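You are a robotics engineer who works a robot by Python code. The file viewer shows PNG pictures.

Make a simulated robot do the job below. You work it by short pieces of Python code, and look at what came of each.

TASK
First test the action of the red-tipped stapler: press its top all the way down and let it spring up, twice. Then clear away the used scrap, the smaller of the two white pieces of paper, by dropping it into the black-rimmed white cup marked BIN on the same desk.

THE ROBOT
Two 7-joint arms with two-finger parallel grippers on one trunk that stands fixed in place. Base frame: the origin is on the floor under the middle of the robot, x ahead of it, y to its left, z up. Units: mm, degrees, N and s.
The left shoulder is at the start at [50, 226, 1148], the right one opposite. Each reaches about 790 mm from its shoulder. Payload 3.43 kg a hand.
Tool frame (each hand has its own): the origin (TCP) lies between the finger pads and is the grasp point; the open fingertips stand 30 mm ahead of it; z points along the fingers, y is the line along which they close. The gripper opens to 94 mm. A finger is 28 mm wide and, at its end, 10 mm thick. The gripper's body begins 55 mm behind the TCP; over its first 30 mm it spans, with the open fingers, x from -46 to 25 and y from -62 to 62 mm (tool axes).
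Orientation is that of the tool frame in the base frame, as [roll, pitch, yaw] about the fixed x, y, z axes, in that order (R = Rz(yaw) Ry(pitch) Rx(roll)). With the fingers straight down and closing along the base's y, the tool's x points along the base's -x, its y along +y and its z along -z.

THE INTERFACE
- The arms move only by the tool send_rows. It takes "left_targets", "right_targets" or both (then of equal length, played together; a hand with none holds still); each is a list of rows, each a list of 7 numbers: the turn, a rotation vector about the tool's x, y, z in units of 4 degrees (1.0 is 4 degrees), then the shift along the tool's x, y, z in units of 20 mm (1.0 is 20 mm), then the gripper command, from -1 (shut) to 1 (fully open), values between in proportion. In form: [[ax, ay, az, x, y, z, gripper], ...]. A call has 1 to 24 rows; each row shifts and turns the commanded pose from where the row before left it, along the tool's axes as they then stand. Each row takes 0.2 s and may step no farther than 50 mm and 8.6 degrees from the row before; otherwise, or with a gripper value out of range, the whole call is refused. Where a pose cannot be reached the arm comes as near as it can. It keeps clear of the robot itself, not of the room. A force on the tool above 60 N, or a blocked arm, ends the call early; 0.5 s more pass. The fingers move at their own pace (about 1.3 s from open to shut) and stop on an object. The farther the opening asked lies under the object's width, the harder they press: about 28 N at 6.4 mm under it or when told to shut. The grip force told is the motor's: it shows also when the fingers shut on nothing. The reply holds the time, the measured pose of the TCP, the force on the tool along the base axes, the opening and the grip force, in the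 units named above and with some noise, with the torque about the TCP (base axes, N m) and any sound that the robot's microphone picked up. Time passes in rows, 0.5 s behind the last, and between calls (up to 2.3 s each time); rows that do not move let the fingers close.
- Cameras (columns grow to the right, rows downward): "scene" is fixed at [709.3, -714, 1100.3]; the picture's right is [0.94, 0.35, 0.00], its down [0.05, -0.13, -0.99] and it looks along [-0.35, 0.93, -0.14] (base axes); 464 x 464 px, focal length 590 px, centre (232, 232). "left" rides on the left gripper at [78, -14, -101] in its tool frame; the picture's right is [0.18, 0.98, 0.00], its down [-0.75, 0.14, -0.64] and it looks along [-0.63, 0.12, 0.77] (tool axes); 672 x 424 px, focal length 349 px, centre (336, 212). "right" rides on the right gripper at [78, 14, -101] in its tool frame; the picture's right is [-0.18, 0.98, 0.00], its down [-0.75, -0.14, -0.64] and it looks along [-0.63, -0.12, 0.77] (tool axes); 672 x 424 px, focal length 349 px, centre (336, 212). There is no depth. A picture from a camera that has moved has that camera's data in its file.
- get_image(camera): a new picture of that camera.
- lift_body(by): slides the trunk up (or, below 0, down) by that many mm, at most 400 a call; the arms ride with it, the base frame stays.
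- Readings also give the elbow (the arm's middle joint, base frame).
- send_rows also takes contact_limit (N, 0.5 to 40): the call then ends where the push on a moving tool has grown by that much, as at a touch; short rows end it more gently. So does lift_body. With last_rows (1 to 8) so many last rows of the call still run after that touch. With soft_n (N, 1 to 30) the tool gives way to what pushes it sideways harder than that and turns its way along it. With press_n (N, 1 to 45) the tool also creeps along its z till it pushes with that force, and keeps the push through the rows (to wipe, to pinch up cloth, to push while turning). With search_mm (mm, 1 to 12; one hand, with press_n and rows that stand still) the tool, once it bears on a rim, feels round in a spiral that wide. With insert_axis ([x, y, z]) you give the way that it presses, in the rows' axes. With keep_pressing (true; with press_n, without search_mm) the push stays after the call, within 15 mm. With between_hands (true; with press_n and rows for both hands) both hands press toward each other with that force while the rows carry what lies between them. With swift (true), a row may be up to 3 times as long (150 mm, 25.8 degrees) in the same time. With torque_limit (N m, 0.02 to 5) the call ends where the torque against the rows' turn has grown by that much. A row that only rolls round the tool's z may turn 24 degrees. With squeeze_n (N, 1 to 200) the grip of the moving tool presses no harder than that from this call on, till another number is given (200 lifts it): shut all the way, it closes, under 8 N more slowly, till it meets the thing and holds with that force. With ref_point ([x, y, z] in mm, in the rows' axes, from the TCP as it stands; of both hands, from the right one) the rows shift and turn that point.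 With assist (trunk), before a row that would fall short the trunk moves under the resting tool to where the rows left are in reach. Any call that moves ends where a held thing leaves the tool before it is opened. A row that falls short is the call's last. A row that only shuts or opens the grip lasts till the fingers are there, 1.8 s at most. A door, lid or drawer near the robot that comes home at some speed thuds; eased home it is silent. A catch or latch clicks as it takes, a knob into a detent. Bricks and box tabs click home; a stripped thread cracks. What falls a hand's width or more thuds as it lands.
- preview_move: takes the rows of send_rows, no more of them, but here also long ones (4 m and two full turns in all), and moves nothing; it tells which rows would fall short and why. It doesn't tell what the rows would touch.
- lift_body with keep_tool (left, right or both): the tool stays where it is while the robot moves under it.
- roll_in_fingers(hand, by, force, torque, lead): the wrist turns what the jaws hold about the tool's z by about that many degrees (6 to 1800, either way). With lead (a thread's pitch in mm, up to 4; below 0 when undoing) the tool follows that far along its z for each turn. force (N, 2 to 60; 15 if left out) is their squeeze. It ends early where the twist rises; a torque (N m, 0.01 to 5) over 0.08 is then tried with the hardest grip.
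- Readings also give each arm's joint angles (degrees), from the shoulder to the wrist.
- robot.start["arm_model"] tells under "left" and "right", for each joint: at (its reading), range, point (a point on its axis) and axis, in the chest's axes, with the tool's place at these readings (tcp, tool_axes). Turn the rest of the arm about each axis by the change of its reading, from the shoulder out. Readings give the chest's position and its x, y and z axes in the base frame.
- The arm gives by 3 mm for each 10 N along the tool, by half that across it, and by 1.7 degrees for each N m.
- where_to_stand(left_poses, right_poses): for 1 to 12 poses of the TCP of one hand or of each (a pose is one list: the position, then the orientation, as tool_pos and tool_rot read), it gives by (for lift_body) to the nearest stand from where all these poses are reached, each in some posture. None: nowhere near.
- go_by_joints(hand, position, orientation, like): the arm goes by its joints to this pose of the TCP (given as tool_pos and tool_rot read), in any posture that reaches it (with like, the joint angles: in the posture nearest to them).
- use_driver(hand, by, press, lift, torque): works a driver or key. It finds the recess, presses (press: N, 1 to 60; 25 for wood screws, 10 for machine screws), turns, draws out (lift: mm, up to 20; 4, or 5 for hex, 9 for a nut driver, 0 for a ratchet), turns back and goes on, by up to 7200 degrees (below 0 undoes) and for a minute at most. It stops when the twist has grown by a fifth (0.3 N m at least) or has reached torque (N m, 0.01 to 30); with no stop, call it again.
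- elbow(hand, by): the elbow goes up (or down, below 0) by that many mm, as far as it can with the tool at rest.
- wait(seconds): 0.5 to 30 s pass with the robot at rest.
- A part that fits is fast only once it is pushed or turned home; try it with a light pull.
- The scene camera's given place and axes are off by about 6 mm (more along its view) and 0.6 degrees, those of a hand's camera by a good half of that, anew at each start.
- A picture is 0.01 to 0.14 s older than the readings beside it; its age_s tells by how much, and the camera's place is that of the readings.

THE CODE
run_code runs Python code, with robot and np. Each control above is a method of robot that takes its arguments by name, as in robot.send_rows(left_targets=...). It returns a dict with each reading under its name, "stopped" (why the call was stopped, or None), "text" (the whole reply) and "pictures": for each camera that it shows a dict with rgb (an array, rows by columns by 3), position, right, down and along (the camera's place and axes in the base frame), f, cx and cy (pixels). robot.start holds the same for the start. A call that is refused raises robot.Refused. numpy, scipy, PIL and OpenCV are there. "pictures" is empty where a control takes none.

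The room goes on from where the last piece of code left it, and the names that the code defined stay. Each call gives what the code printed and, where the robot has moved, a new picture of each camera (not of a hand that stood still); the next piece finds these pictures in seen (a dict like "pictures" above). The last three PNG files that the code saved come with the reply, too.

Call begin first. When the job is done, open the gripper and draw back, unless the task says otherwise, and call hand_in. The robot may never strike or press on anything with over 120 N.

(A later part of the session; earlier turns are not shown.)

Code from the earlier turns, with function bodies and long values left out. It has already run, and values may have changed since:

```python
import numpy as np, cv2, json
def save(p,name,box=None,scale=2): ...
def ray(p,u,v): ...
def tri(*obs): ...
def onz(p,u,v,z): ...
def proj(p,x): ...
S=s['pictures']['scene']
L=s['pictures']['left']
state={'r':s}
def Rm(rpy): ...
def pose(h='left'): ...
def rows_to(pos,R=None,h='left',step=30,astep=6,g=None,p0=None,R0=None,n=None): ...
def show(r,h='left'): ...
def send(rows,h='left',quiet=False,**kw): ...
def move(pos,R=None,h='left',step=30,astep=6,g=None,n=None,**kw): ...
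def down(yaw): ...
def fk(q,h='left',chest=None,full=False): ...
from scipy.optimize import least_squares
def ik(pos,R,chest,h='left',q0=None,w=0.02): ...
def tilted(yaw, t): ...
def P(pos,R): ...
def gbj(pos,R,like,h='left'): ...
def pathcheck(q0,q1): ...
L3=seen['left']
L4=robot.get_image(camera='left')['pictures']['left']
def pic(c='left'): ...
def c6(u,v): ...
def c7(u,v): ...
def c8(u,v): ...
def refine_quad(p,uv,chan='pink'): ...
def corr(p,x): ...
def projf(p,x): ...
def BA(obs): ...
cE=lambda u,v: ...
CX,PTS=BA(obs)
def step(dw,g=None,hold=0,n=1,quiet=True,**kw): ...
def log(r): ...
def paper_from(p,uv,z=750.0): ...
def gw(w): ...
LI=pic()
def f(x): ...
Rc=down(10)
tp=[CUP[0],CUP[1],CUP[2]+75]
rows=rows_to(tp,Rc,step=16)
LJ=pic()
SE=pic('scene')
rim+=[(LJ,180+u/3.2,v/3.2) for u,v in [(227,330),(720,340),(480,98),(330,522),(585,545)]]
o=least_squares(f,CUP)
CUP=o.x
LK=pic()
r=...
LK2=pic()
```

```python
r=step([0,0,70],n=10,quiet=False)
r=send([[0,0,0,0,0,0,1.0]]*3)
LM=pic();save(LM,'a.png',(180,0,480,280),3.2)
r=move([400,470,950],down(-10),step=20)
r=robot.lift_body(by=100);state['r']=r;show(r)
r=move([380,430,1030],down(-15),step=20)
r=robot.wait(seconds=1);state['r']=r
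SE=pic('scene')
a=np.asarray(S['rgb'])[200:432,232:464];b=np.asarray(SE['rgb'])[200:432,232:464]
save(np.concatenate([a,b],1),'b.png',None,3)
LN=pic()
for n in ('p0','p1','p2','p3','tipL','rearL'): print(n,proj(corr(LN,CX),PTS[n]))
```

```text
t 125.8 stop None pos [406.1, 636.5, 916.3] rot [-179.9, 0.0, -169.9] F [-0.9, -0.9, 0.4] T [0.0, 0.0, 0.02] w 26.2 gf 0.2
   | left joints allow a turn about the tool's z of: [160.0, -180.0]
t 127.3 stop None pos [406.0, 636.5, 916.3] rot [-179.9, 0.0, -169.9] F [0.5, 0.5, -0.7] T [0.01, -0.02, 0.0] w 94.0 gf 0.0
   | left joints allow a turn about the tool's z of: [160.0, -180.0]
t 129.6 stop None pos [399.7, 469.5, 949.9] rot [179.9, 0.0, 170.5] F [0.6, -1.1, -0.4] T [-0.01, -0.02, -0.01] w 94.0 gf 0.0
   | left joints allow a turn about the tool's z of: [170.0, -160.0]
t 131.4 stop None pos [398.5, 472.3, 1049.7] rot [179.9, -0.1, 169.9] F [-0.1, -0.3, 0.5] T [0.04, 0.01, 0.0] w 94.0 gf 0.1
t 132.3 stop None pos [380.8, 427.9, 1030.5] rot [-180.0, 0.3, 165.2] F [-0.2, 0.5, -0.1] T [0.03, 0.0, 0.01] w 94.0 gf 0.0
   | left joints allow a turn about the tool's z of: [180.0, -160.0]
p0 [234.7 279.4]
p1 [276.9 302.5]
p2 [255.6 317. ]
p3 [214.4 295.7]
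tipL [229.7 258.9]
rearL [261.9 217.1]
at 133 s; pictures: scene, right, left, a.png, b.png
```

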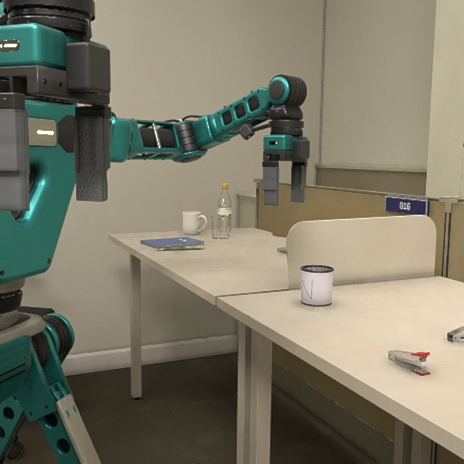

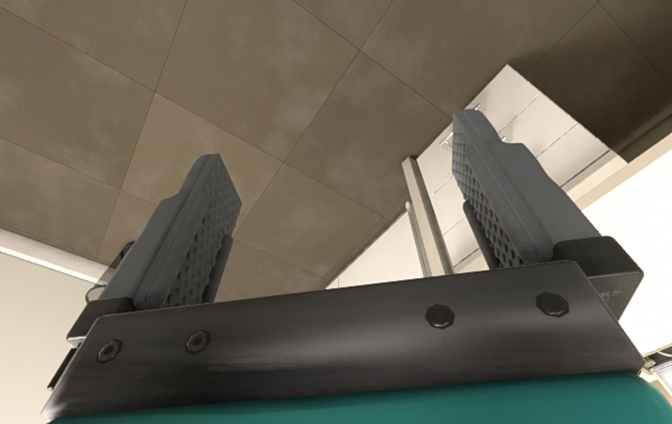

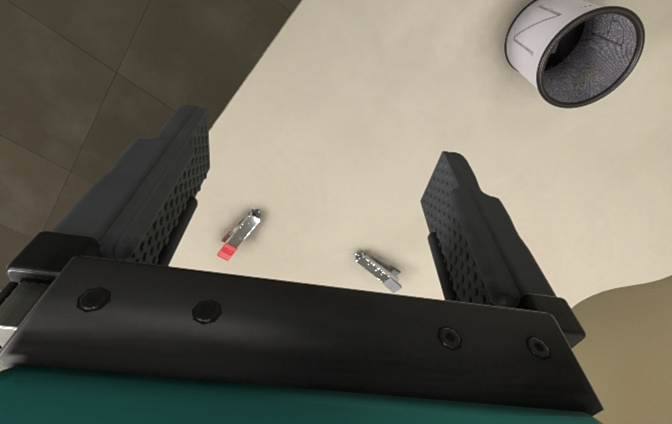

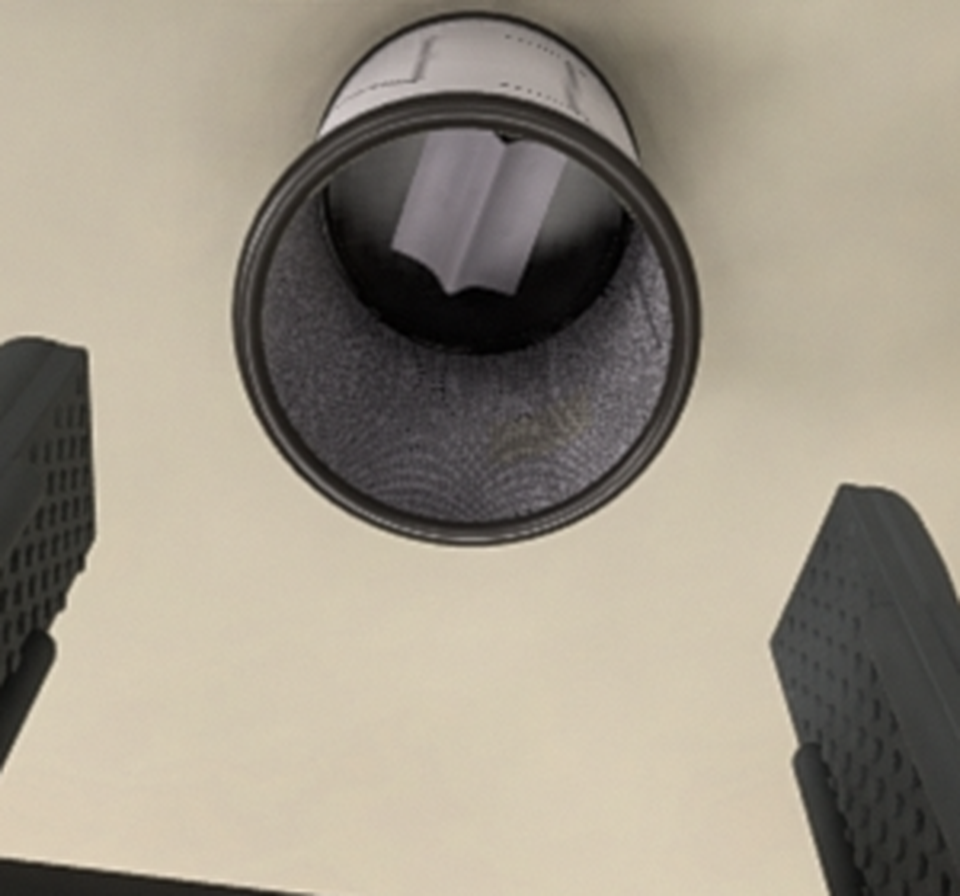

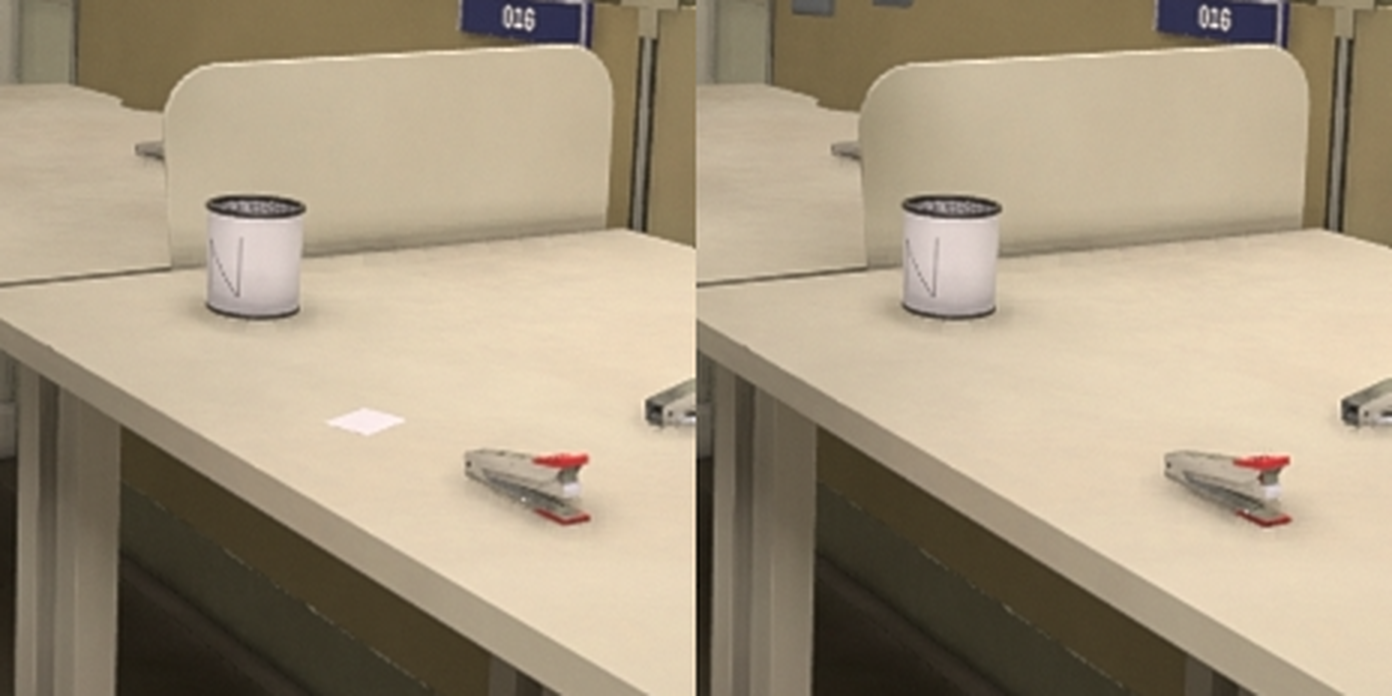

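Request:
hand_in()

```text
Handed in.
```

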